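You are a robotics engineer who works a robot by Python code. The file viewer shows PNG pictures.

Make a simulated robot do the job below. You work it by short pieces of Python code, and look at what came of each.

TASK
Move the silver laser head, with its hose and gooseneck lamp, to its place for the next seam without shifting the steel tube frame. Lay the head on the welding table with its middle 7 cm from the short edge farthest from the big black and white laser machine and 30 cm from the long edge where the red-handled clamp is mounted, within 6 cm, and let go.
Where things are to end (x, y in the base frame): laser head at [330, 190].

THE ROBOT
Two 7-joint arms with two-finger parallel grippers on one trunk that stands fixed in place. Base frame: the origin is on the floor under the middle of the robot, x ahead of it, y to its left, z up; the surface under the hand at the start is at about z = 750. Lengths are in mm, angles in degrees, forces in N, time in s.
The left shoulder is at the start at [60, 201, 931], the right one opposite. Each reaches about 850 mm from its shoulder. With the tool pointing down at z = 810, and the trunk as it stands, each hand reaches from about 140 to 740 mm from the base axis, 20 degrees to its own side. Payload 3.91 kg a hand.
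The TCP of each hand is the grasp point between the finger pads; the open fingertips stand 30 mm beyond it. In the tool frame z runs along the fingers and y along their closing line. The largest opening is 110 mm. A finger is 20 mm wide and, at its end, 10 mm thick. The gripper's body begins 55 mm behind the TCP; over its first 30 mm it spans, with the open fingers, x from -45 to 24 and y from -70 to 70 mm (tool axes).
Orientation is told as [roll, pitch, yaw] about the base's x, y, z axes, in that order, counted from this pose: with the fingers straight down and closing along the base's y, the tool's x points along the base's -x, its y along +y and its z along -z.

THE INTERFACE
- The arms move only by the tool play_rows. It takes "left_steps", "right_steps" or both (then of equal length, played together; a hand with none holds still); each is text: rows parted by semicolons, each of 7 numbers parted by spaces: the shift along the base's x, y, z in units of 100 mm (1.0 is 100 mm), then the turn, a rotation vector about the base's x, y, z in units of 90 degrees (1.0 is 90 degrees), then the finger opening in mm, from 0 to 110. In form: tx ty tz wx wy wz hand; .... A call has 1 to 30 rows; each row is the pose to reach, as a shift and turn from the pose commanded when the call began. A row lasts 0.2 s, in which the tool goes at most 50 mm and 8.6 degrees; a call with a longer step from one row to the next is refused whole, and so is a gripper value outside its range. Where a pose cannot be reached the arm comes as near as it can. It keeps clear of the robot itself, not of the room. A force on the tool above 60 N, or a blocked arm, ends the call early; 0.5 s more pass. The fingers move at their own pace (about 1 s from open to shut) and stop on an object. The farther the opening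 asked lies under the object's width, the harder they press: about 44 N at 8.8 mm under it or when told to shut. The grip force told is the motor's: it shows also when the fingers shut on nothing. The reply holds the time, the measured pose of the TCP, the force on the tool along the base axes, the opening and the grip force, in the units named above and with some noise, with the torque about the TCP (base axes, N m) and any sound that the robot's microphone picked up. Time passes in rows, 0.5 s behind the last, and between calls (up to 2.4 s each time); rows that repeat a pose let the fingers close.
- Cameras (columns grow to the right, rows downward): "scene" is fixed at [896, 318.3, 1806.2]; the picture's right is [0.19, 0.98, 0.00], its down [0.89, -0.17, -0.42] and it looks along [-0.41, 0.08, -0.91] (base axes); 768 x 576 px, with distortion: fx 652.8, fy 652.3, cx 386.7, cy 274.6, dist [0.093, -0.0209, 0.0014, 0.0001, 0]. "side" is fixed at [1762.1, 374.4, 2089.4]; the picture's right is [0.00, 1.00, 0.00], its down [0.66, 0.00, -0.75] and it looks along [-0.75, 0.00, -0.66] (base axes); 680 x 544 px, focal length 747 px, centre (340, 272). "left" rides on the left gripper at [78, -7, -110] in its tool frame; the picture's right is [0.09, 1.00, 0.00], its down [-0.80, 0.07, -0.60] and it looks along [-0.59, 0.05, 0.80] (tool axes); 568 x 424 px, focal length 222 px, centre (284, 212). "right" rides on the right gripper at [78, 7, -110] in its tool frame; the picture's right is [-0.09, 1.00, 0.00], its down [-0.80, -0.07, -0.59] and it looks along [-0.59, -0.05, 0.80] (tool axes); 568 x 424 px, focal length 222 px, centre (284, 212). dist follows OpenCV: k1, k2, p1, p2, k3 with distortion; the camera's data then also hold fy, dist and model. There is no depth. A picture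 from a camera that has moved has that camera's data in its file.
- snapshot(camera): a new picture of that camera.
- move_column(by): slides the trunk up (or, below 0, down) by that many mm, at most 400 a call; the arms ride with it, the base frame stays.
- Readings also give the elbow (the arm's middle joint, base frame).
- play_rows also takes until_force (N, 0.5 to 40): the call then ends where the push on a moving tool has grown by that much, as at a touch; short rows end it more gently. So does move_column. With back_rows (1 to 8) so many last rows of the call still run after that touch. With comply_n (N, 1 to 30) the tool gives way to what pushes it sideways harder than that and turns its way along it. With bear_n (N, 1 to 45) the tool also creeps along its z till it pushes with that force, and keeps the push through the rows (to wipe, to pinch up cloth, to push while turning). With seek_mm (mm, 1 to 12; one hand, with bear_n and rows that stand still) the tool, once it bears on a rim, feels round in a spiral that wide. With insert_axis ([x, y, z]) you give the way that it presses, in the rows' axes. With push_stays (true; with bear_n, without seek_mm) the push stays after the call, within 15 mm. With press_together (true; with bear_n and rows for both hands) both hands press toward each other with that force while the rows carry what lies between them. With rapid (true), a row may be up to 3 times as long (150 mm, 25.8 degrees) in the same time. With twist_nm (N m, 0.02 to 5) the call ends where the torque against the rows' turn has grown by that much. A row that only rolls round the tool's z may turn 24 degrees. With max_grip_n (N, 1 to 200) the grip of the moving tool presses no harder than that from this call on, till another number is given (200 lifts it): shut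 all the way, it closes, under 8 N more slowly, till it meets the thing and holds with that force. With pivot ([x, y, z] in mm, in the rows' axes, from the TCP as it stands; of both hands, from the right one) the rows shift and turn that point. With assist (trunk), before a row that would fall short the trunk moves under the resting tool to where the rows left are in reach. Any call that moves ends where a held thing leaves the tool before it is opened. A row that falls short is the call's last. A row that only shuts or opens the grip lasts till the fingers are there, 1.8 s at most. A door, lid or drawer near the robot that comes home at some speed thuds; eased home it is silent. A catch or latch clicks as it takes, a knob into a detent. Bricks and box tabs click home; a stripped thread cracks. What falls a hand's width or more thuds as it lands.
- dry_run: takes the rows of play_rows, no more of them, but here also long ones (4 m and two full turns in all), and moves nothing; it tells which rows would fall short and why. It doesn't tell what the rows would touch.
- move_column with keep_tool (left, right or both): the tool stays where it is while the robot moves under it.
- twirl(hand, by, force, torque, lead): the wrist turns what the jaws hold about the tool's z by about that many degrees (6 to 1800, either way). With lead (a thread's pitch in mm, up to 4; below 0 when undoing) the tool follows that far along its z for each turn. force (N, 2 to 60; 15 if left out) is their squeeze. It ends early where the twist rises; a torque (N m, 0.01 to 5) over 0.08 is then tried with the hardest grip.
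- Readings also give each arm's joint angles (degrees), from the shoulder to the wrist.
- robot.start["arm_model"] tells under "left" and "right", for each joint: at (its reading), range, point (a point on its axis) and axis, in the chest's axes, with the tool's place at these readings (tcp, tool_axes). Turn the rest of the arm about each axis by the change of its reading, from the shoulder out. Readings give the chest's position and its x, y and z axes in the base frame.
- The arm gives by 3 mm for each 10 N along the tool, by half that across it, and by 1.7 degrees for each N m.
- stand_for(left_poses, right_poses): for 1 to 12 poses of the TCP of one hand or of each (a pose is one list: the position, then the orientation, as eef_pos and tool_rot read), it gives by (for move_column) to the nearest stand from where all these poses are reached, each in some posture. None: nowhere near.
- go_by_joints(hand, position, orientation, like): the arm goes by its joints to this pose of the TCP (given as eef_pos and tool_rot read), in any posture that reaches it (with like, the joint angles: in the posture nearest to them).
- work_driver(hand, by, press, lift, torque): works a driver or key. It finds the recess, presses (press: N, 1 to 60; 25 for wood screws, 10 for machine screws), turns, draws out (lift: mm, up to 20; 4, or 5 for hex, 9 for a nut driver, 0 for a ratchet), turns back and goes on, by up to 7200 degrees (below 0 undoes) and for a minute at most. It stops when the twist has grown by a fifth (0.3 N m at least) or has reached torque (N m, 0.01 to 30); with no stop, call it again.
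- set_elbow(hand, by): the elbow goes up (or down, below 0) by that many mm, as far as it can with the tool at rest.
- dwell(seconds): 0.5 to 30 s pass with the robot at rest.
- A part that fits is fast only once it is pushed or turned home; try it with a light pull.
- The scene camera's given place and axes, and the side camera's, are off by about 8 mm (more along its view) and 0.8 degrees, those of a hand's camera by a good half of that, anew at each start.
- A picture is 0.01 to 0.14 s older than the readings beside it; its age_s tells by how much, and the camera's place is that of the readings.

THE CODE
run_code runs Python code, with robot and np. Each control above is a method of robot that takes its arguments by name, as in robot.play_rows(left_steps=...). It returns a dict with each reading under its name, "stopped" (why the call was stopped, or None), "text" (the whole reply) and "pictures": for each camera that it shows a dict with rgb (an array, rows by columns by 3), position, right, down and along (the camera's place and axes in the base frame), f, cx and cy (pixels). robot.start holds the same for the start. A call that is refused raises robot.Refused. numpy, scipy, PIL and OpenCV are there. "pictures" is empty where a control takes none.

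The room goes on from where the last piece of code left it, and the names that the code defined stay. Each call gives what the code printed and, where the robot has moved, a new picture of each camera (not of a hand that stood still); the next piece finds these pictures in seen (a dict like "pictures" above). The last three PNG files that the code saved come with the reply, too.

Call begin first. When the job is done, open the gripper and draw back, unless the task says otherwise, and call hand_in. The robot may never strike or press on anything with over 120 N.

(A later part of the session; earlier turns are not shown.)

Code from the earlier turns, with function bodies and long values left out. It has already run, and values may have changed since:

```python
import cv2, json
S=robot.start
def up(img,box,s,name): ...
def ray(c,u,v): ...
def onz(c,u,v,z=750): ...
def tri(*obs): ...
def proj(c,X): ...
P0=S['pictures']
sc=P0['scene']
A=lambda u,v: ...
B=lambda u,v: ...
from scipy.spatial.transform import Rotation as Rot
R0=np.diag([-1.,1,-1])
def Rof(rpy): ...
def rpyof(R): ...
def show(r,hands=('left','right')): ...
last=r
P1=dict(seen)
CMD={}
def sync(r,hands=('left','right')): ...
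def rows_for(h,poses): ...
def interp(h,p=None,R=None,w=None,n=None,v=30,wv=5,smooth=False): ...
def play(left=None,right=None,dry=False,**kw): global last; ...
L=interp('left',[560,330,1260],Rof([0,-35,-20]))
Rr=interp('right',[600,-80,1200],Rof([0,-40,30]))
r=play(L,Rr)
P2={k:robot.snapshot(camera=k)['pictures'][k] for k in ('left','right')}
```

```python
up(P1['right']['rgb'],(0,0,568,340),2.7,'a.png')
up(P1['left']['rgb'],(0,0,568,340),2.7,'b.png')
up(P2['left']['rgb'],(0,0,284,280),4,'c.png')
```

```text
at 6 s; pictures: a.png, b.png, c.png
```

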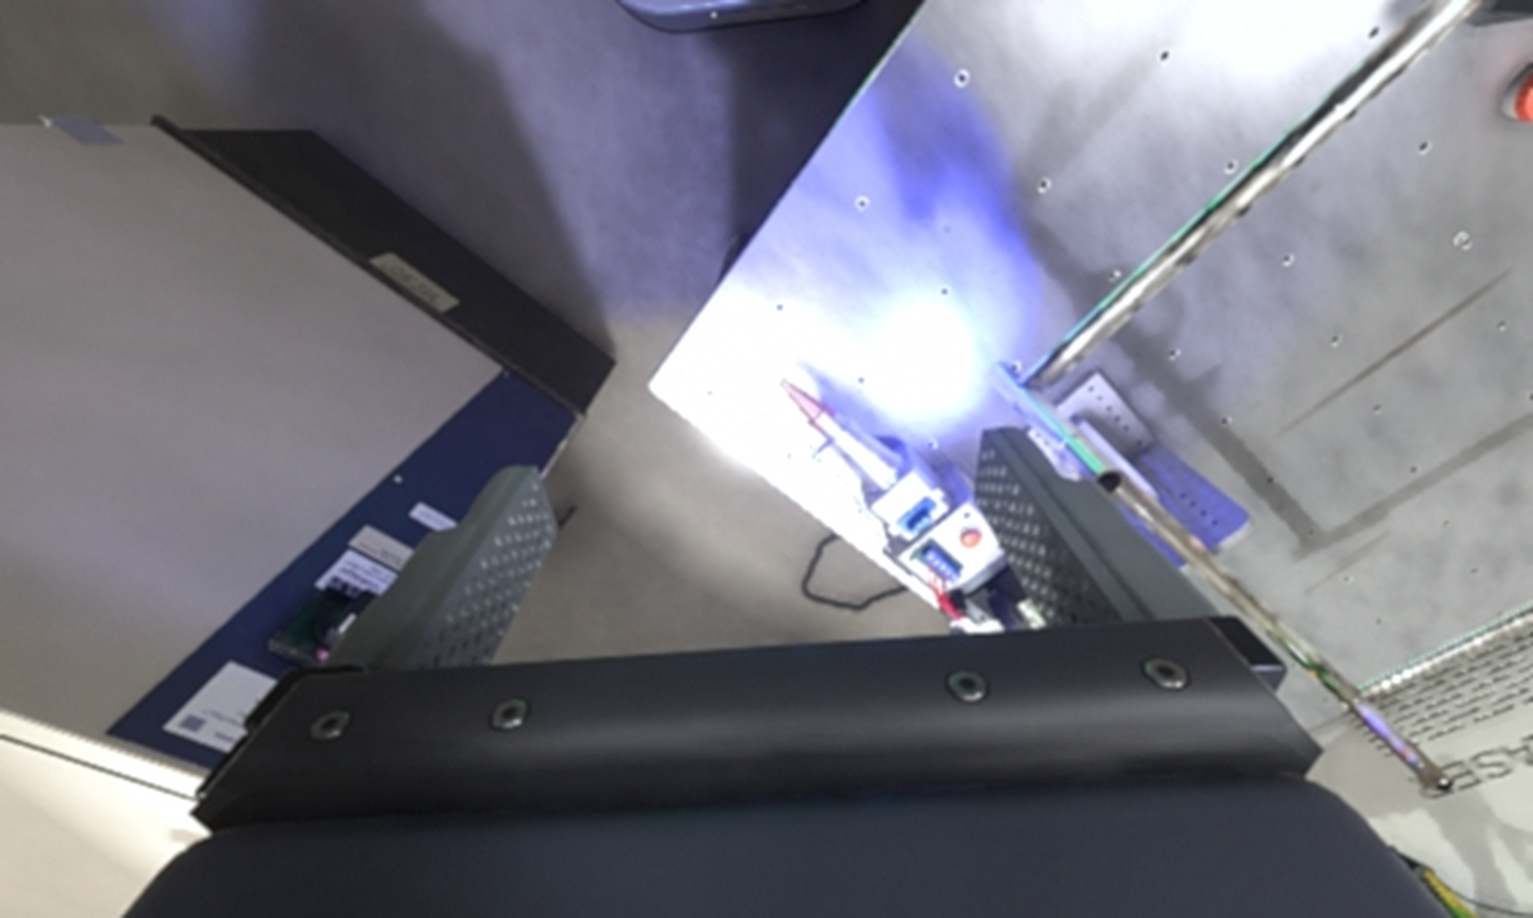

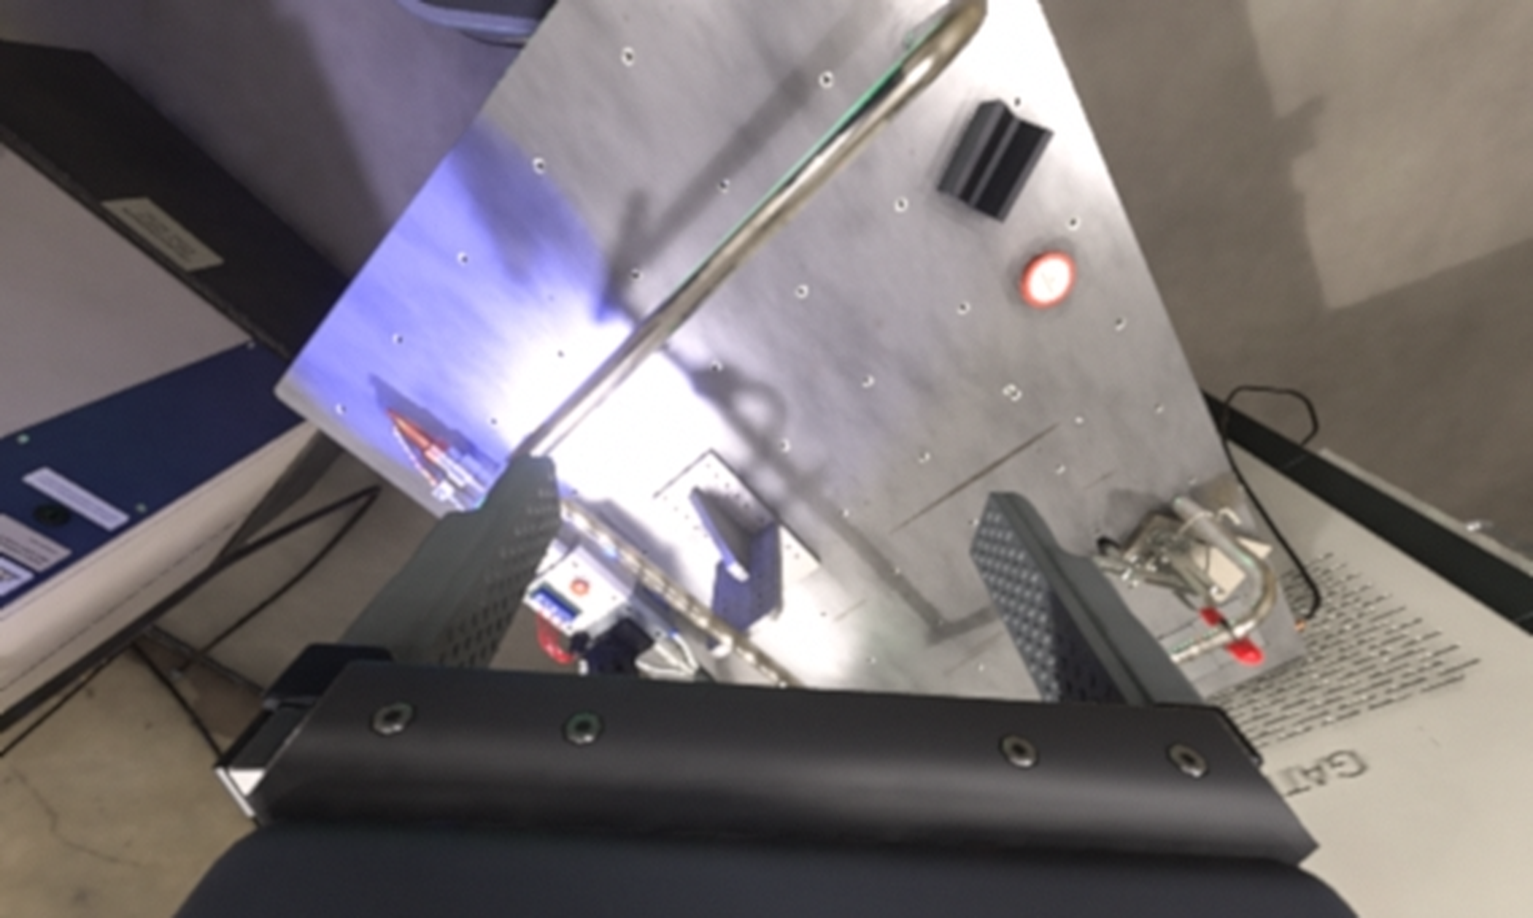

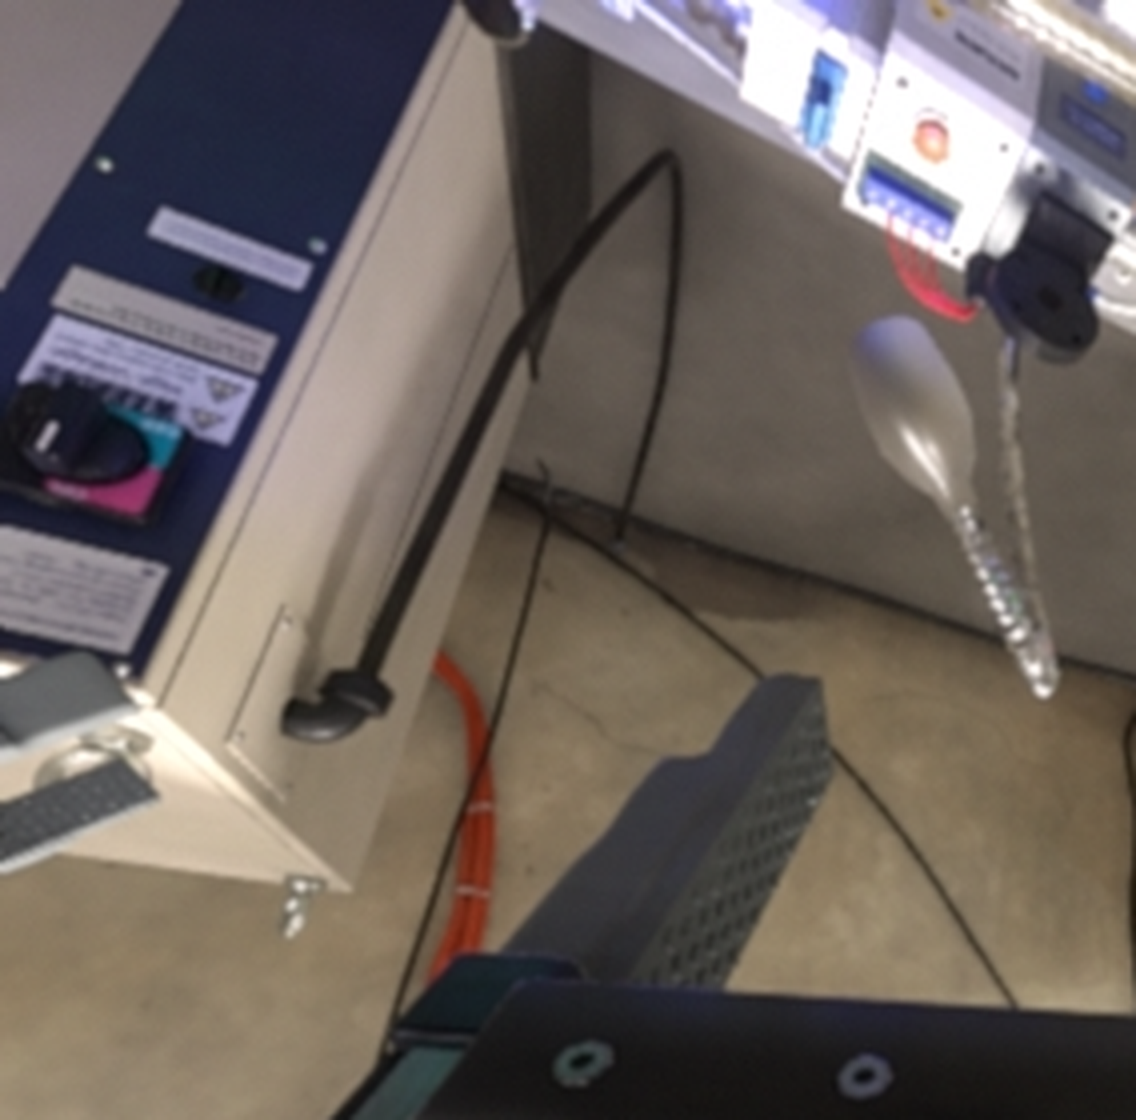

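```python
R1=lambda u,v:(P1['right'],u/2.7,v/2.7)
L1=lambda u,v:(P1['left'],u/2.7,v/2.7)
L2=lambda u,v:(P2['left'],u/4,v/4)
print('screw',tri(R1(397,479),L1(22,439),L2(104,163)))
print('screw low',tri(R1(507,375),L1(251,345)))
print('screw r',tri(L1(141,508),L2(317,245)))
print('label',tri(R1(372,262),L1(104,202)))
print('plinth floor',onz(*R1(614,362),0),onz(*R1(312,130),0))
print('table corner',tri(R1(649,385),L1(276,390),(sc,73,414),B(37,494)))
print('nozzle',tri(R1(785,383),L1(389,410),A(180,226),B(236,436)))
print('button',tri(R1(970,538),L1(581,587),L2(932,140),A(617,508),B(485,575)))
```

```text
screw (array([ 638.5, -422.4,  732. ]), [8.6, 5.7, 3.2])
screw low (array([ 635. , -417.1,  401.3]), [8.0, 8.0])
screw r (array([ 710.8, -330.4,  745.3]), [0.8, 0.8])
label (array([ 473.8, -572.8,  357.3]), [7.2, 7.2])
plinth floor [ 735.3192627  -363.36076672    0.        ] [ 2.95686918e+02 -7.94960572e+02 -2.27373675e-13]
table corner (array([ 554.5, -128.2,  751.3]), [7.8, 5.8, 5.5, 4.5])
nozzle (array([547.4,  -2.6, 794.6]), [6.3, 4.8, 4.4, 5.1])
button (array([696. , 161.5, 840.2]), [10.0, 4.9, 3.5, 5.1, 5.4])
at 6 s; pictures: none, as the robot has not moved
```

```python
def Ryt(yaw,tilt,roll=0):
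    # yaw about z, fingers tilted forward (toward yaw direction) by tilt
    return Rof([roll,-tilt,yaw])
L=interp('left',[650,370,1210],Ryt(-50,10))
Rr=interp('right',[660,-60,1040],Ryt(70,10))
d=play(L,Rr,dry=True)['text']; print(d)
if 'every row' in d:
    r=play(L,Rr); show(r)
    robot.dwell(seconds=0.5)
    P3={k:robot.snapshot(camera=k)['pictures'][k] for k in ('left','right')}
    up(P3['left']['rgb'],(0,0,568,280),2.7,'a.png')
    up(P3['right']['rgb'],(0,0,568,280),2.7,'b.png')
```

```text
left hand would fall short: row 8, 9, 10 (row 8: joint 4 at its end (1 is at the shoulder); short by 6.0 mm and 2.0 degrees; no clear posture reaches the last pose from here; it does with the tool turned by [19.0, -23.0, 5.0] degrees about the base axes; with assist the robot looks for a place from which the rows are in reach)
at 6 s; pictures: scene, side
```

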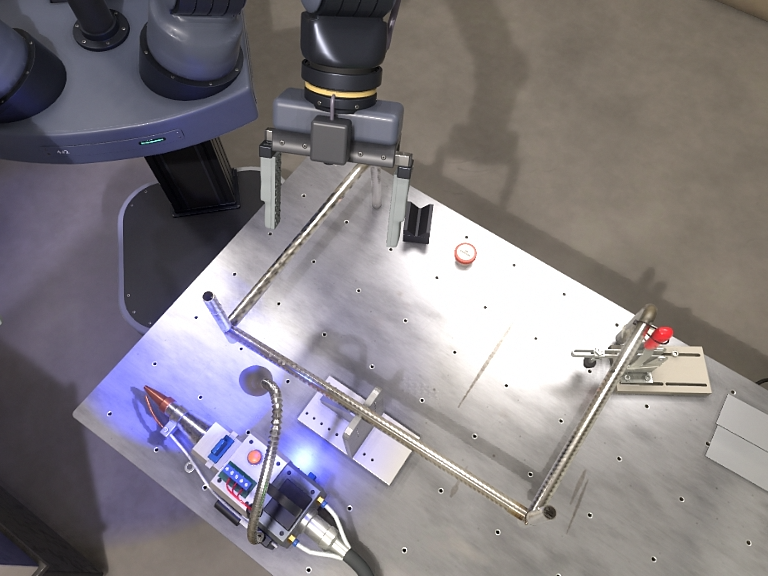

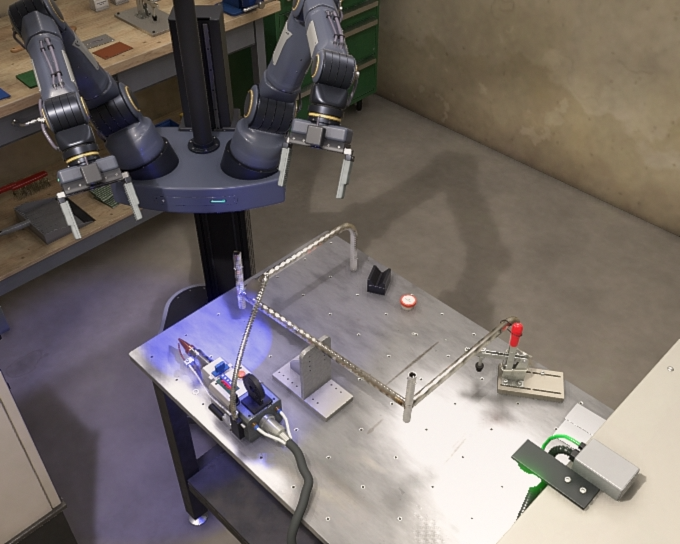

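```python
L=interp('left',[620,340,1180],Ryt(-35,10))
Rr=interp('right',[660,-60,1040],Ryt(70,10))
d=play(L,Rr,dry=True)['text']; print(d)
if 'every row' in d:
    r=play(L,Rr); show(r)
    robot.dwell(seconds=0.5)
    P3={k:robot.snapshot(camera=k)['pictures'][k] for k in ('left','right')}
    up(P3['left']['rgb'],(100,0,468,260),4,'a.png')
    up(P3['right']['rgb'],(100,0,468,260),4,'b.png')
```

```text
every row is in reach
t 8.8 stopped None chest [2.9, 0.7, 1129.8]
left pos [617.5, 337.0, 1180.7] rot [0.0, -10.3, -34.9] F [0.1, -0.2, 0.8] T [0.01, 0.03, 0.0] w 110.1 g 0.0 q [7.0, 39.6, 1.5, 44.3, -14.2, 86.0, -42.5] elb [276.5, 316.0, 1365.3]
right pos [658.5, -59.9, 1040.4] rot [0.6, -10.3, 69.8] F [-0.7, 0.7, -0.1] T [-0.03, 0.0, 0.02] w 110.1 g 0.0 q [-10.3, 63.2, 8.6, 42.5, -19.1, 74.9, -51.2] elb [356.9, -202.0, 1291.8]
at 9 s; pictures: scene, right, left, side, a.png, b.png
```

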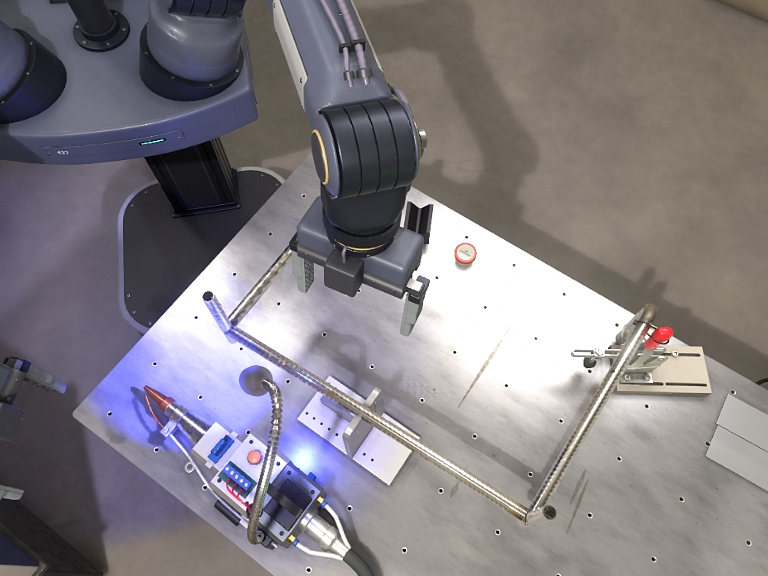

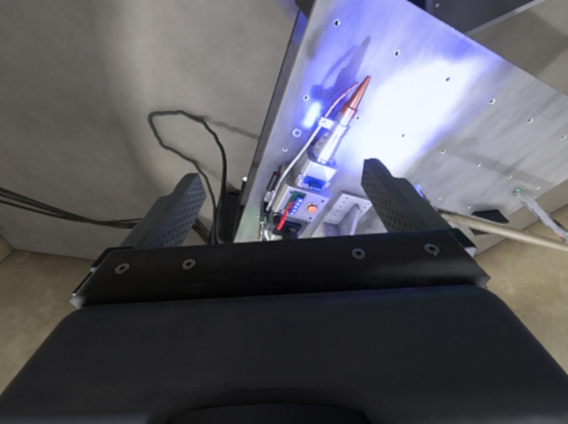

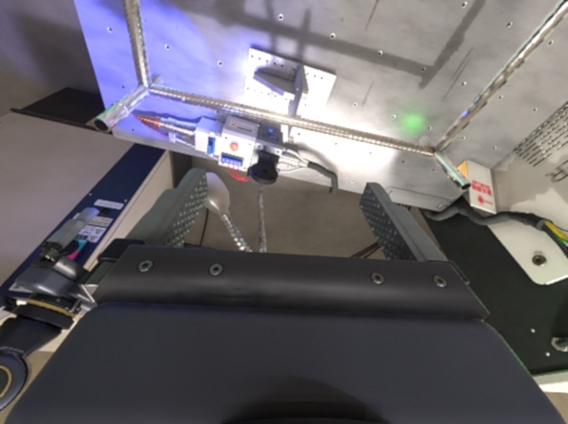

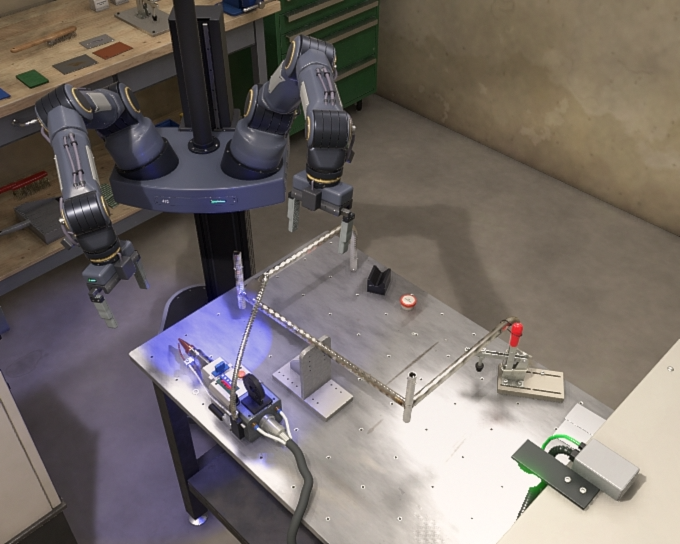

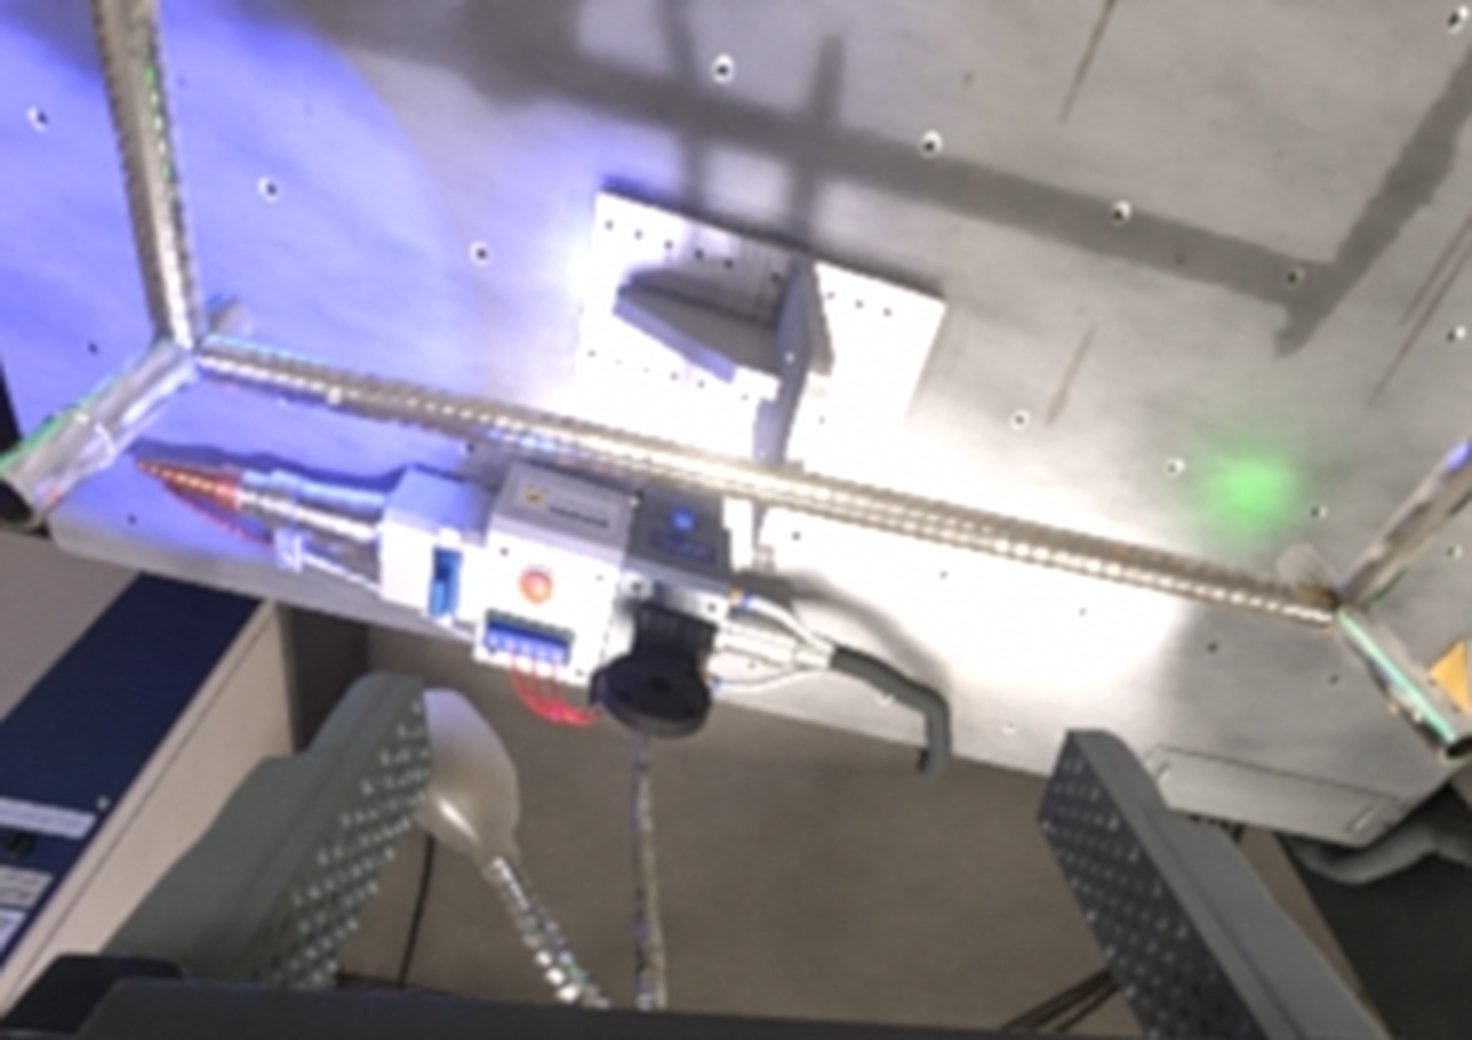

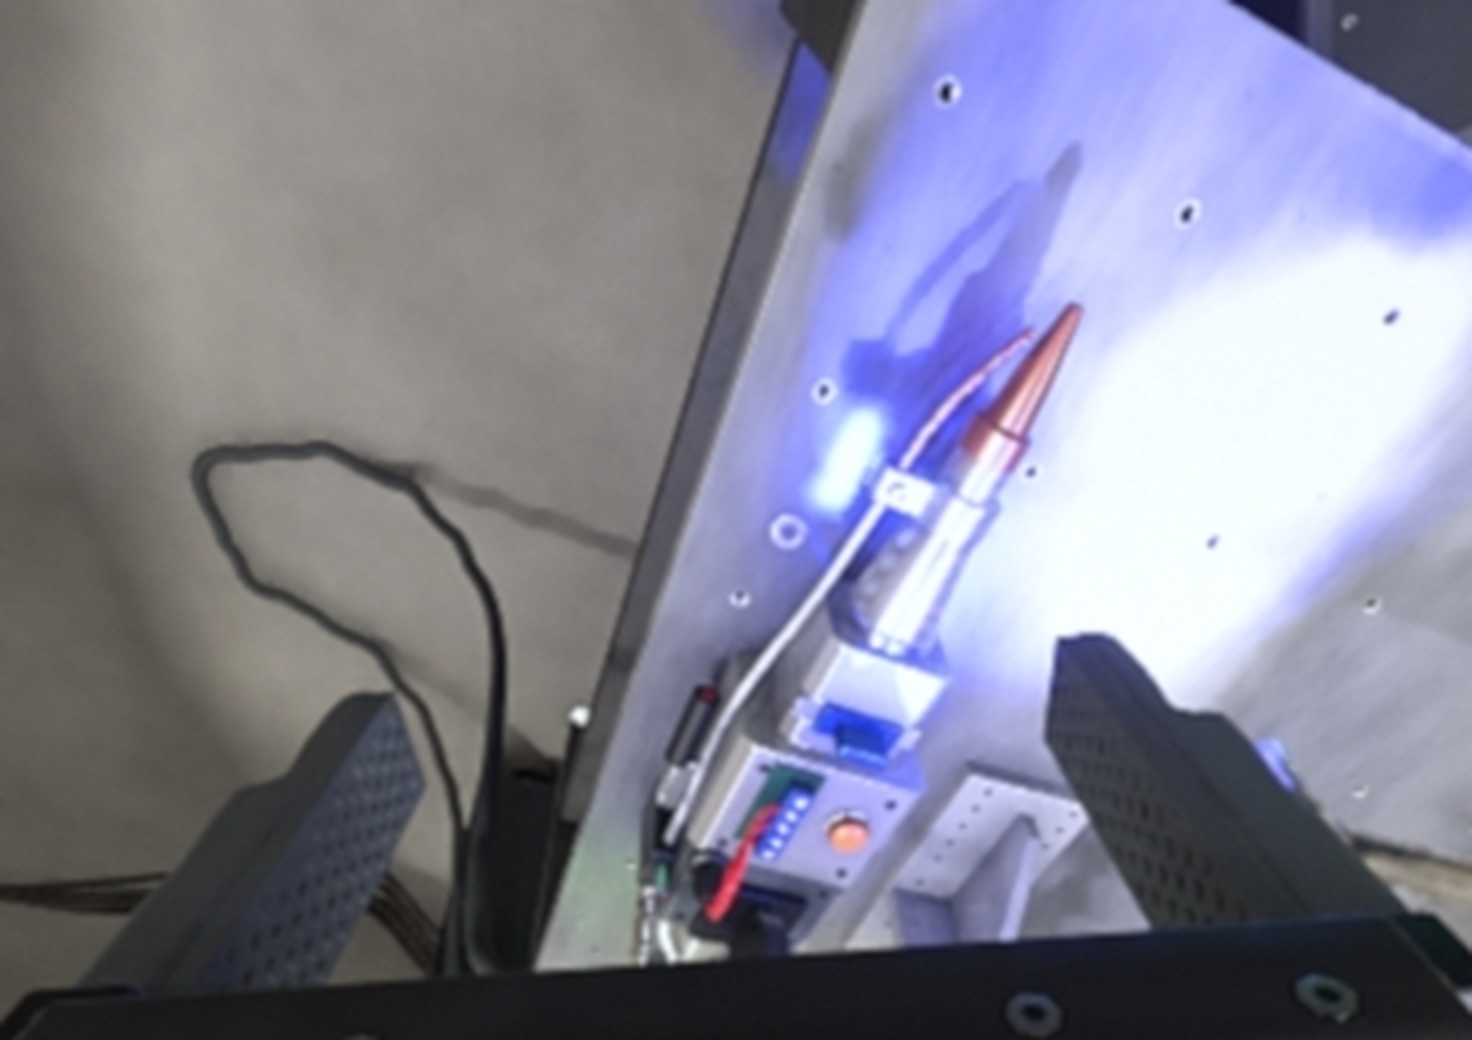

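```python
hs=[(219,827),(309,728),(392,635),(469,548),(540,467),(312,899),(401,794),(481,697),(557,607),(627,523),(693,443),(409,974),(496,864),(575,762),(648,668),(716,581),(781,498),(743,733),(810,641),(873,555),(933,474),(617,1139),(699,1016),(844,800),(909,704),(970,614),(1028,530),(808,1101),(881,981),(949,872),(1012,771),(1071,677),(1128,588),(995,1064),(1060,948),(1122,842),(1178,742),(1233,650),(1179,1030),(1238,917),(1293,812),(1307,1118),(1363,998),(1414,887),(1466,784)]
H=np.array([onz(sc,u/2-0.25,v/2-0.25)[:2] for u,v in hs])
print(H[:11].round(0))
o=H[0]; eb=(H[4]-H[0])/4; ea=(H[11]-H[0])/2
print(np.linalg.norm(ea),np.linalg.norm(eb),np.degrees(np.arctan2(ea[1],ea[0])),np.degrees(np.arctan2(eb[1],eb[0])))
ij=np.linalg.solve(np.array([ea,eb]).T,(H-o).T).T
print(ij.round(2)[-12:])
```

```text
[[569. -70.]
 [500.   2.]
 [430.  73.]
 [360. 145.]
 [290. 216.]
 [641.  -0.]
 [571.  72.]
 [501. 142.]
 [431. 215.]
 [362. 286.]
 [291. 358.]]
99.75689622628074 99.85097739268322 44.43877707839641 134.31587525950602
[[6.01 2.  ]
 [6.01 3.  ]
 [6.01 4.  ]
 [6.   5.  ]
 [6.   5.99]
 [7.01 3.  ]
 [7.01 4.  ]
 [7.   5.  ]
 [8.02 3.  ]
 [8.01 4.  ]
 [8.   5.  ]
 [8.01 6.  ]]
at 9 s; pictures: none, as the robot has not moved
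```

```python
from scipy.optimize import least_squares
from scipy import ndimage as ndi
def gridpt(g,i,j):
    a=np.radians(g[2]); return np.array([g[0]+100*(i*np.cos(a)-j*np.sin(a)), g[1]+100*(i*np.sin(a)+j*np.cos(a)), g[3]])
def corr(c,d):
    M=np.array([c['right'],c['down'],c['along']],float).T
    M2=M@Rot.from_rotvec(np.radians(d[3:])).as_matrix()
    o=dict(c); o['position']=np.array(c['position'])+M@np.array(d[:3]); o['right'],o['down'],o['along']=M2.T
    return o
views=[('scene',P1['scene']),('side',P1['side']),('left',P0['left']),('right',P0['right']),('left',P1['left']),('right',P1['right']),('left',P2['left']),('left',P3['left']),('right',P3['right'])]
def blobs(img):
    g=cv2.cvtColor(img,cv2.COLOR_RGB2GRAY).astype(float)
    dg=ndi.gaussian_filter(g,2.0)-ndi.gaussian_filter(g,0.8)
    mx=(dg==ndi.maximum_filter(dg,7))&(dg>7)
    out=[]
    for v,u in zip(*np.nonzero(mx)):
        if u<3 or v<3 or u>g.shape[1]-4 or v>g.shape[0]-4: continue
        dxx=dg[v,u+1]+dg[v,u-1]-2*dg[v,u]; dyy=dg[v+1,u]+dg[v-1,u]-2*dg[v,u]; dxy=(dg[v+1,u+1]+dg[v-1,u-1]-dg[v+1,u-1]-dg[v-1,u+1])/4
        if dxx*dyy-dxy**2<=0 or (dxx+dyy)**2/(dxx*dyy-dxy**2)>5.5: continue
        out.append((u-(dg[v,u+1]-dg[v,u-1])/2/dxx, v-(dg[v+1,u]-dg[v-1,u])/2/dyy))
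    return np.array(out)
BL=[blobs(c['rgb']) for n,c in views]
names=['scene','side','left','right']
x=np.r_[569,-70,44.4,750,np.zeros(24)]
def D(x,n): k=names.index(n); return x[4+6*k:10+6*k]
for it,th in enumerate([10,6,3,2,1.5]):
    obs=[]
    for vi,(n,c) in enumerate(views):
        cc=corr(c,D(x,n))
        for i in range(0,10):
            for j in range(0,7):
                X=gridpt(x,i,j)
                if (X-cc['position'])@cc['along']<50: continue
                p=proj(cc,X); dd=np.linalg.norm(BL[vi]-p,axis=1); k=dd.argmin()
                if dd[k]<th: obs.append((vi,i,j,BL[vi][k]))
    def res(x):
        cs=[corr(c,D(x,n)) for n,c in views]
        e=[(proj(cs[vi],gridpt(x,i,j))-uv)/0.5 for vi,i,j,uv in obs]
        return np.concatenate(e+[D(x,n)/np.array([s,s,s,a,a,a]) for n,s,a in zip(names,[6,6,3,3],[.5,.5,.3,.3])]+[[(x[3]-750)/5]])
    sol=least_squares(res,x,loss='soft_l1',f_scale=2); x=sol.x
    print(th,len(obs),np.bincount([o[0] for o in obs]),np.median(abs(res(x)[:2*len(obs)]))*0.5)
print(x[:4].round(2)); print(x[4:].reshape(4,6).round(2))
XB=x.copy()
```

```text
10 300 [53 48 32 19 41 36 18 31 22] 0.38425895040384717
6 266 [52 42 31 21 28 31 13 30 18] 0.2743492830268579
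3 233 [50 39 29 19 23 24  9 29 11] 0.2112890459758745
2 227 [50 38 27 19 21 24  8 29 11] 0.20425395855511397
1.5 221 [50 38 26 18 20 23  7 28 11] 0.19141311807783268
[564.6  -69.88  44.91 750.31]
[[ 0.29 -2.71  1.13  0.3  -0.15 -0.44]
 [-1.32  5.28 -0.49  0.01  0.24  0.13]
 [-1.84  2.39 -2.06  0.91  0.28  0.27]
 [ 3.25  4.92  3.09  0.01  0.14  0.2 ]]
at 9 s; pictures: none, as the robot has not moved
```

```python
def C(n,c): return corr(c,D(XB,n))
sc=C('scene',P1['scene']); sd=C('side',P1['side'])
def mk(c,x0,y0,s): return lambda u,v:(c,x0+(u+.5)/s-.5,y0+(v+.5)/s-.5)
A=mk(sc,100,330,4); B=mk(sd,120,230,4); SC2=mk(sc,0,0,2); SD2=mk(sd,0,0,2.2)
R1=mk(C('right',P1['right']),0,0,2.7); L1=mk(C('left',P1['left']),0,0,2.7)
L2=mk(C('left',P2['left']),0,0,4); L2a=mk(C('left',P2['left']),0,0,2.7); R2=mk(C('right',P2['right']),0,0,2.7)
L3=mk(C('left',P3['left']),100,0,4); R3=mk(C('right',P3['right']),100,0,4)
L0=mk(C('left',P0['left']),0,0,2.5); Rz=mk(C('right',P0['right']),0,0,2.5)
ang=np.radians(XB[2]); ea=np.array([np.cos(ang),np.sin(ang),0]); eb=np.array([-np.sin(ang),np.cos(ang),0]); ez=np.array([0,0,1.])
O=tri(R1(649,385),L1(276,390),SC2(145,828),B(37,494))[0]; print(O); O[2]=0
def T(X): X=np.array(X,float)-O; return np.array([X@ea,X@eb,X[2]]).round(1)
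def W(a,b,z): return O+a*ea+b*eb+z*ez
def pt(n,*o):
    X,e=tri(*o); print(n,X,'tab',T(X),e); return X
print('other corner',T(onz(sc,326,137)))
print('target',T([330,190,750]))
pt('nozzle',R1(785,383),L1(389,410),A(180,226),B(236,436),R3(1076,305),L3(137,463))
pt('button',L2(932,140),A(617,508),B(485,575),R3(848,832),L3(537,585),R2(989,91))
pt('hose root',A(988,895),B(675,850),L3(833,657),L2a(820,202))
pt('screw FR',A(604,447),L3(504,551),R3(891,804),L2(902,82),R2(1012,48))
pt('screw RR',A(713,535),L3(600,577),R3(841,874),L2(1004,148),R2(1005,122))
pt('screw FL',A(477,601),R3(765,768),R2(908,82))
pt('rear block screw FR',A(756,571),L3(638,588),L2(1040,169))
pt('rear block screw RR',A(850,647),L3(711,607),L2(1113,215),B(616,676))
pt('rear block screw RL',A(727,813),B(517,743))
pt('lug hole',L3(662,688),L2(1050,298),B(537,640))
pt('post1 top',SC2(417,593),B(468,92),R1(1108,481),R2(1425,95))
pt('post1 bottom',B(487,310),L3(235,310),R1(1003,368))
pt('post1 joint',SC2(462,655),L3(185,350),B(487,255))
pt('post2 top',SC2(1099,1025),SD2(907,824),L3(1460,745))
pt('post2 joint',SC2(1055,1035),SD2(900,890),L3(1338,605))
pt('leg1 foot',(sc,377,205),SD2(778,592))
pt('leg1 bend',(sc,370,161),SD2(765,498))
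pt('lamp neck',L2(955,500),L3(493,858),R2(1160,435))
pt('lamp mouth',L2(890,345),R2(1161,320),A(620,203))
pt('goose base',A(640,828),B(455,748),R2(888,205))
pt('washer',A(357,549),R3(787,531),B(302,645))
pt('pointer tip',A(468,692),B(362,703),R3(706,692))
```

```text
[ 552.  -126.4  749.3]
other corner [  2.4 664.3 750. ]
target [ 66.1 380.8 750. ]
nozzle [544.9  -1.4 792.6] tab [ 83.2  93.5 792.6] [3.4, 1.3, 0.6, 0.5, 1.7, 0.6]
button [693.1 162.7 835.9] tab [304.  105.1 835.9] [1.3, 0.2, 2.1, 1.0, 0.6, 1.4]
hose root [841.2 274.  795.3] tab [487.5  79.4 795.3] [2.0, 2.1, 0.6, 3.0]
screw FR [670.  158.6 830.2] tab [284.8 118.5 830.2] [0.5, 1.5, 0.6, 1.4, 0.7]
screw RR [708.4 194.4 830.4] tab [337.2 116.8 830.4] [0.5, 1.0, 1.1, 1.1, 1.0]
screw FL [714.6 110.3 830.4] tab [282.3  52.8 830.4] [0.1, 0.8, 0.8]
rear block screw FR [723.3 208.4 830. ] tab [357.7 116.2 830. ] [0.3, 1.6, 1.5]
rear block screw RR [754.8 237.8 829. ] tab [400.7 114.8 829. ] [0.3, 1.4, 1.0, 0.3]
rear block screw RL [800.  189.7 830.2] tab [398.8  48.8 830.2] [0.3, 0.3]
lug hole [764.  200.8 869.2] tab [381.1  82.1 869.2] [1.5, 2.0, 1.0]
post1 top [ 525.8  156.1 1040.4] tab [ 180.9  218.6 1040.4] [1.0, 1.3, 0.2, 0.7]
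post1 bottom [523.2 154.2 875.6] tab [177.7 219.1 875.6] [2.5, 0.8, 2.7]
post1 joint [525.3 157.  922.6] tab [181.2 219.6 922.6] [3.0, 2.4, 1.8]
post2 top [ 850.1  512.7 1017.2] tab [ 662.3  242.2 1017.2] [0.8, 0.3, 1.1]
post2 joint [845.8 510.6 922.6] tab [657.8 243.7 922.6] [2.5, 2.7, 0.3]
leg1 foot [266.3 416.8 766.1] tab [181.2 586.4 766.1] [0.5, 0.5]
leg1 bend [274.  402.8 917.9] tab [176.7 571.1 917.9] [2.6, 2.6]
lamp neck [ 667.3  220.7 1090.5] tab [ 326.7  164.4 1090.5] [2.5, 0.6, 2.0]
lamp mouth [ 644.4  201.8 1035.4] tab [ 297.1  167.2 1035.4] [2.2, 1.0, 1.8]
goose base [800.5 159.  829.1] tab [377.5  26.7 829.1] [2.1, 2.2, 0.9]
washer [671.9  49.5 752.9] tab [209.1  39.9 752.9] [0.5, 0.9, 0.9]
pointer tip [736.1  94.7 781.4] tab [286.5  26.6 781.4] [0.6, 1.1, 0.9]
at 9 s; pictures: none, as the robot has not moved
```

```python
print('lug top ends',T(onz(*A(680,635),880)),T(onz(*A(795,730),880)),T(onz(*A(738,680),900)))
for z in (860,880,900): print(z,T(onz(*R2(965,235),z)))
# gooseneck: polyline in scene and side
def dens(pl,n=30):
    pl=np.array(pl,float); return np.vstack([np.linspace(pl[i],pl[i+1],n) for i in range(len(pl)-1)])
gs=dens([(640,828),(615,845),(608,810),(622,720),(650,610),(680,510),(700,420),(708,320),(700,240),(665,207)])
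gB=[(455,748),(452,700),(455,630),(468,550),(490,470),(515,390),(545,310),(568,250),(583,180)]
gR=dens([(888,205),(890,250),(903,300),(930,365),(975,440)])
gL=dens([(683,235),(680,290),(690,380),(705,465)])
for u,v in gB:
    best=sorted([(tri(B(u,v),A(*g))[1][0],k) for k,g in enumerate(gs)])
    out=[];
    for e,k in best[:25]:
        if all(abs(k-k2)>15 for _,k2 in out): out.append((e,k))
    print((u,v),[(e,T(tri(B(u,v),A(*gs[k]))[0]).tolist()) for e,k in out[:2]])
print('red wire',T(tri(A(560,680),L3(545,712),L2(925,305),R2(917,160))[0]))
print('latch',T(tri(A(478,468),L3(440,583),R3(860,745))[0]))
print('hose',[T(onz(*B(u,v),760)).tolist() for u,v in [(720,910),(752,1010),(715,1140)]])
print('floor hose',[T(onz(*R3(u,v),10)).tolist() for u,v in [(410,480),(320,450),(205,465),(250,580),(370,645)]])
# FK
AM=S['arm_model']
def fk(h,q,chest):
    m=AM[h]; M=np.eye(4); pts=[]
    for k in range(7):
        p=np.array(m['point'][k]); a=np.array(m['axis'][k]); a=a/np.linalg.norm(a)
        pts.append(M[:3,:3]@p+M[:3,3]+chest)
        Rk=Rot.from_rotvec(a*np.radians(q[k]-m['at'][k])).as_matrix()
        N=np.eye(4); N[:3,:3]=Rk; N[:3,3]=p-Rk@p; M=M@N
    tcp=M[:3,:3]@np.array(m['tcp'])+M[:3,3]+chest
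    return tcp, M[:3,:3]@np.array(m['tool_axes']).T, pts
for h in ('left','right'):
    t,Rm,pts=fk(h,last[h+'_joint angles'],np.array(last['chest position'])); print(t,rpyof(Rm),pts[3],last[h+'_eef_pos'],last[h+'_elbow'])
up(P3['left']['rgb'],(0,180,140,424),5,'a.png')
up(seen['side']['rgb'],(30,150,190,340),6,'b.png')
```

```text
lug top ends [359.4  83.9 880. ] [409.7  82.4 880. ] [388.1  83.6 900. ]
860 [401.2  83.9 860. ]
880 [377.1  81.5 880. ]
900 [353.1  79.1 900. ]
(455, 748) [(0.0, [375.4, 25.6, 826.1]), (0.0, [336.9, 50.0, 767.9])]
(452, 700) [(0.0, [361.9, 36.7, 843.7]), (0.1, [382.4, 23.8, 873.5])]
(455, 630) [(0.1, [383.1, 31.2, 923.0]), (0.5, [389.9, 27.3, 932.1])]
(468, 550) [(0.0, [406.1, 29.9, 1002.8]), (0.0, [392.5, 38.8, 984.7])]
(490, 470) [(0.0, [419.6, 38.8, 1062.3]), (0.0, [389.1, 59.7, 1022.9])]
(515, 390) [(0.0, [388.8, 79.8, 1063.2])]
(545, 310) [(0.0, [387.2, 103.1, 1099.0])]
(568, 250) [(0.0, [381.5, 124.2, 1120.1]), (0.0, [317.8, 172.3, 1046.0])]
(583, 180) [(0.0, [377.2, 140.1, 1151.7]), (0.0, [348.8, 161.8, 1120.0])]
red wire [323.3  47.1 862.6]
latch [253.3  88.1 833. ]
hose [[511.3, 84.6, 760.0], [566.7, 55.4, 760.0], [606.8, -7.3, 760.0]]
floor hose [[634.7, -250.0, 10.0], [632.4, -357.3, 10.0], [698.4, -490.2, 10.0], [848.8, -442.8, 10.0], [904.4, -282.6, 10.0]]
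[ 614.08667801  336.76232183 1185.35721437] [  0.31946921 -10.29309193 -34.84497705] [ 274.83910286  315.17211207 1366.31040443] [617.5, 337.0, 1180.7] [276.5, 316.0, 1365.3]
[ 658.33136482  -60.62990977 1042.59463387] [  0.36807028 -10.27122238  69.8773266 ] [ 358.02238094 -203.05035912 1292.09318408] [658.5, -59.9, 1040.4] [356.9, -202.0, 1291.8]
at 9 s; pictures: a.png, b.png
```

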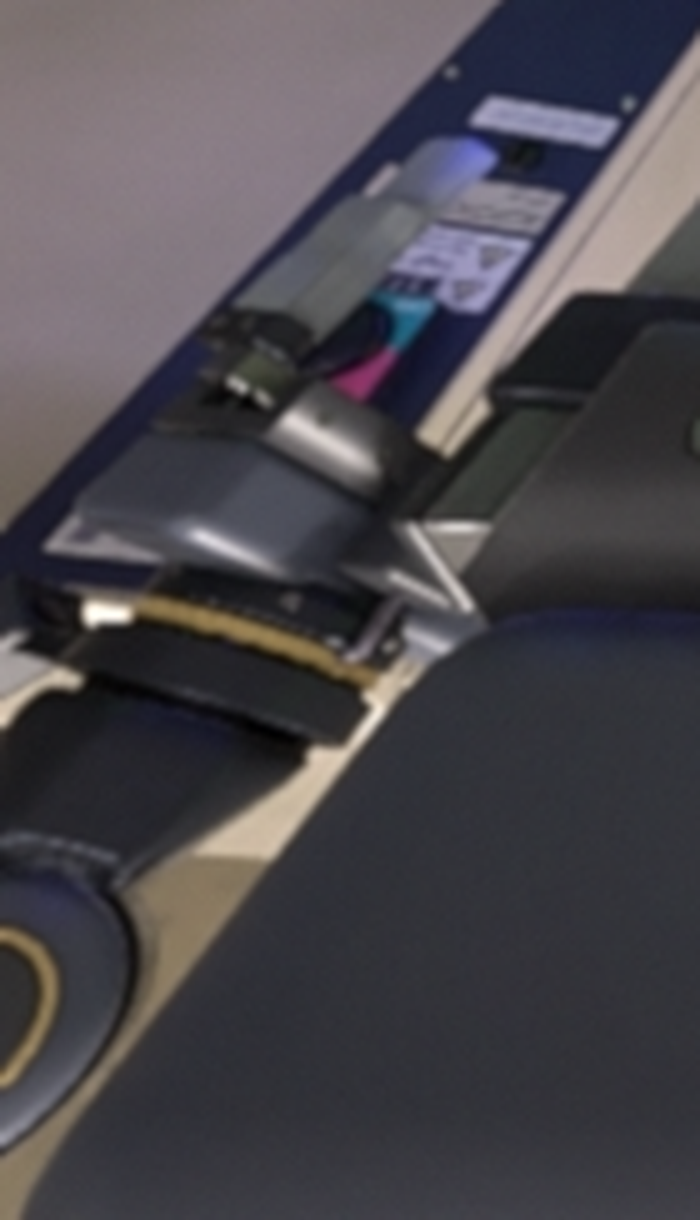

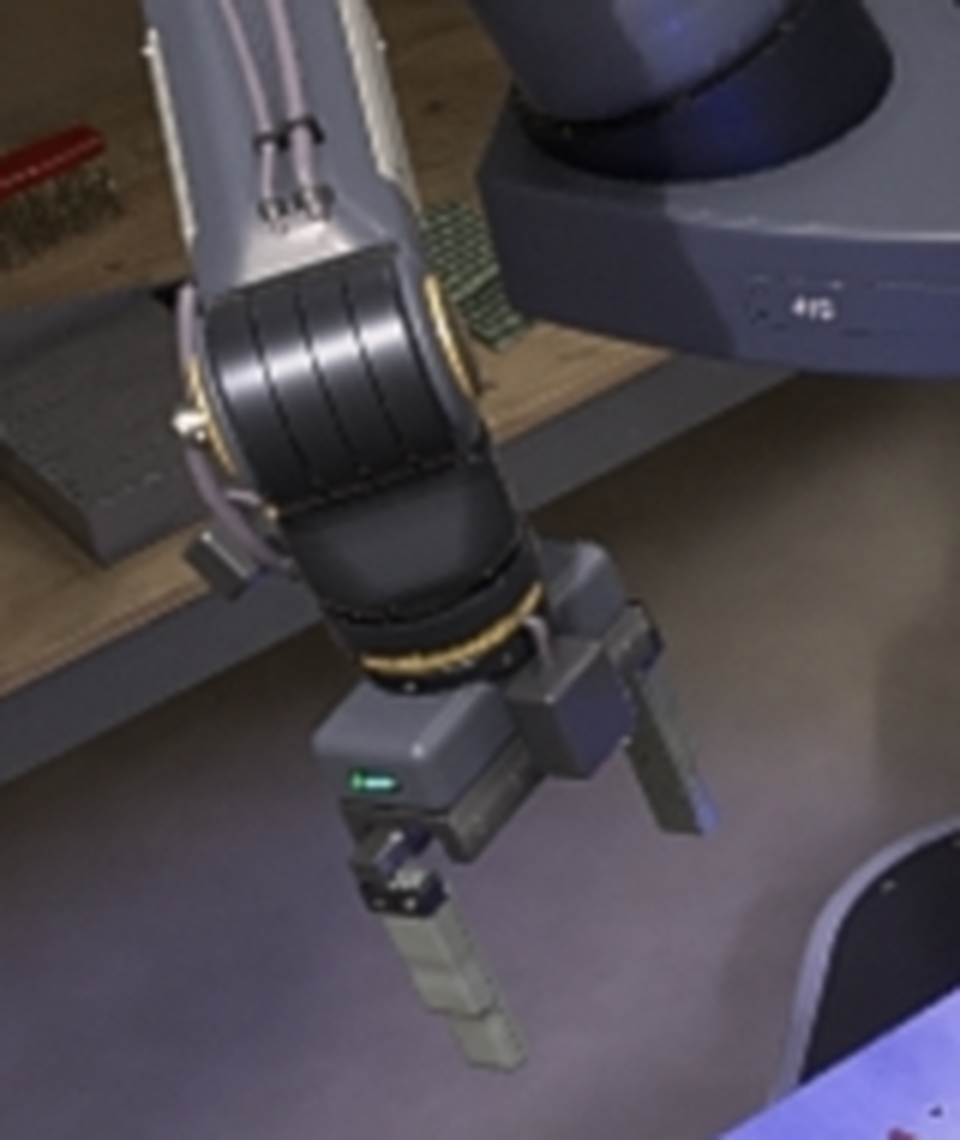

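```python
print('LED',tri((sc,152,141),(sd,218,201)),'corner',tri((sc,256,112),(sd,284,190)))
YAW=np.degrees(ang)-1.7
Rg=Ryt(YAW,56)
L=interp('left',[380,520,1230],Ryt(-75,0),n=20,smooth=False)
Rr=interp('right',W(190,65,1010),Rg,w=46,n=20)
d=play(L,Rr,dry=True)['text']; print(d)
if 'every row' in d:
    r=play(L,Rr); show(r)
```

```text
LED (array([181.4,  63.3, 928.5]), [0.1, 0.1]) corner (array([178.1, 236.9, 960.9]), [0.0, 0.0])
every row is in reach
t 13.7 stopped None chest [2.1, 1.7, 1128.3]
left pos [377.8, 519.9, 1229.9] rot [0.2, -0.3, -75.0] F [-0.3, 0.9, 0.0] T [-0.03, 0.01, 0.0] w 110.1 g 0.2 q [31.6, 10.7, 0.1, 67.2, -16.6, 91.0, -108.6] elb [114.4, 345.4, 1429.8]
right pos [640.4, 52.3, 1012.0] rot [0.4, -56.4, 42.9] F [0.0, 0.7, -0.5] T [0.02, 0.0, -0.01] w 46.0 g 0.0 q [-4.5, 56.4, 17.0, 86.4, -7.9, -3.9, -33.8] elb [342.4, -244.5, 1315.0]
at 14 s; pictures: scene, right, left, side
```

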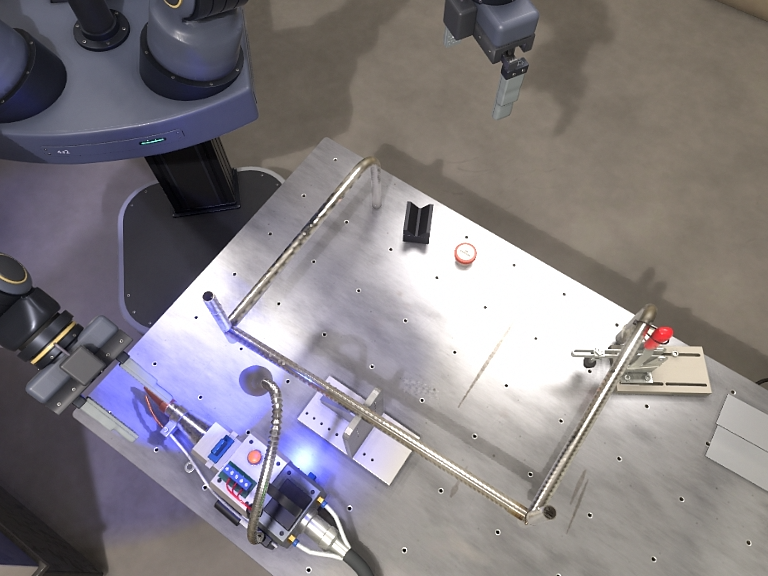

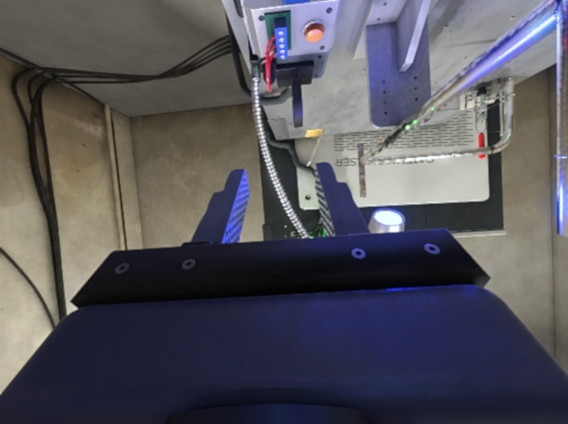

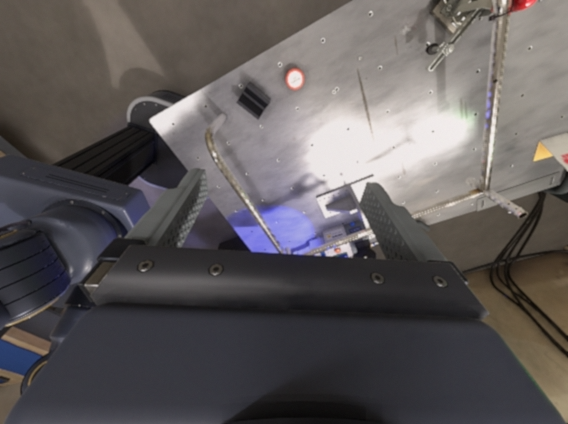

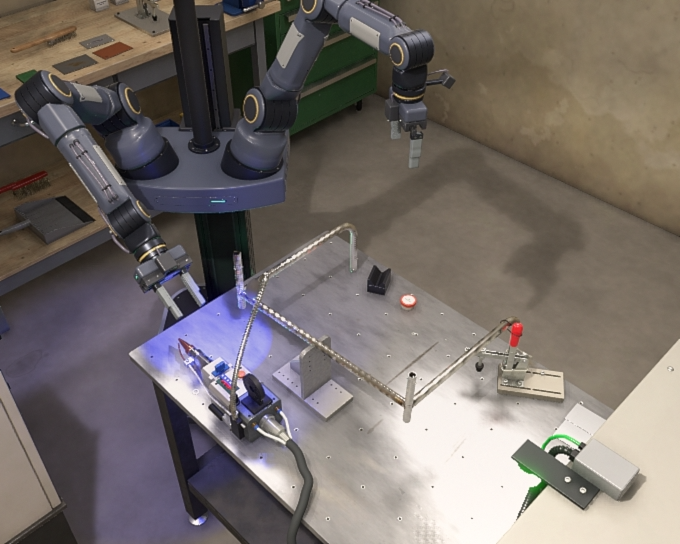

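```python
P4=dict(seen)
r=robot.move_column(by=-105,keep_tool='both'); last=r; show(r)
G=W(370,82.5,877)
def Rz_(d): return Rot.from_euler('z',d,degrees=True).as_matrix()
zt=Rg[:,2]
pre=G-70*zt
def carry_pose(th,lift=40,cen=(181,219),s0=60,rad=140):
    # head turned clockwise by th about the post; lug TCP is s0 behind the point abeam of the post
    c=W(cen[0],cen[1],877+lift)
    v=s0*ea-rad*eb
    return c+Rz_(-th)@v, Rz_(-th)@Rg
path=[(pre,Rg,46),(G,Rg,46),(G+40*ez,Rg,0)]+[carry_pose(t)+(0,) for t in range(0,91,15)]+[(W(66,300,917),Rz_(-88.3)@Rg,0),(W(66,300,877),Rz_(-88.3)@Rg,0)]
print(play(right=path,dry=True)['text'])
up(P4['right']['rgb'],(200,0,440,260),5,'a.png')
```

```text
t 15.9 stopped None chest [2.2, 1.3, 1025.8]
left pos [378.0, 520.0, 1230.1] rot [0.1, -0.4, -75.0] F [-0.7, 0.8, -0.5] T [0.03, 0.02, -0.03] w 110.1 g 0.0 q [27.5, 15.2, 1.4, 42.0, -19.4, 112.2, -110.2] elb [139.5, 350.3, 1319.5]
right pos [639.3, 53.7, 1010.8] rot [0.4, -56.2, 43.1] F [0.5, 0.3, 0.3] T [-0.03, -0.03, 0.0] w 46.0 g 0.0 q [-11.1, 45.4, 13.6, 83.6, -4.0, 8.4, -29.9] elb [295.8, -237.0, 1263.2]
every row is in reach
at 16 s; pictures: scene, side, a.png
```

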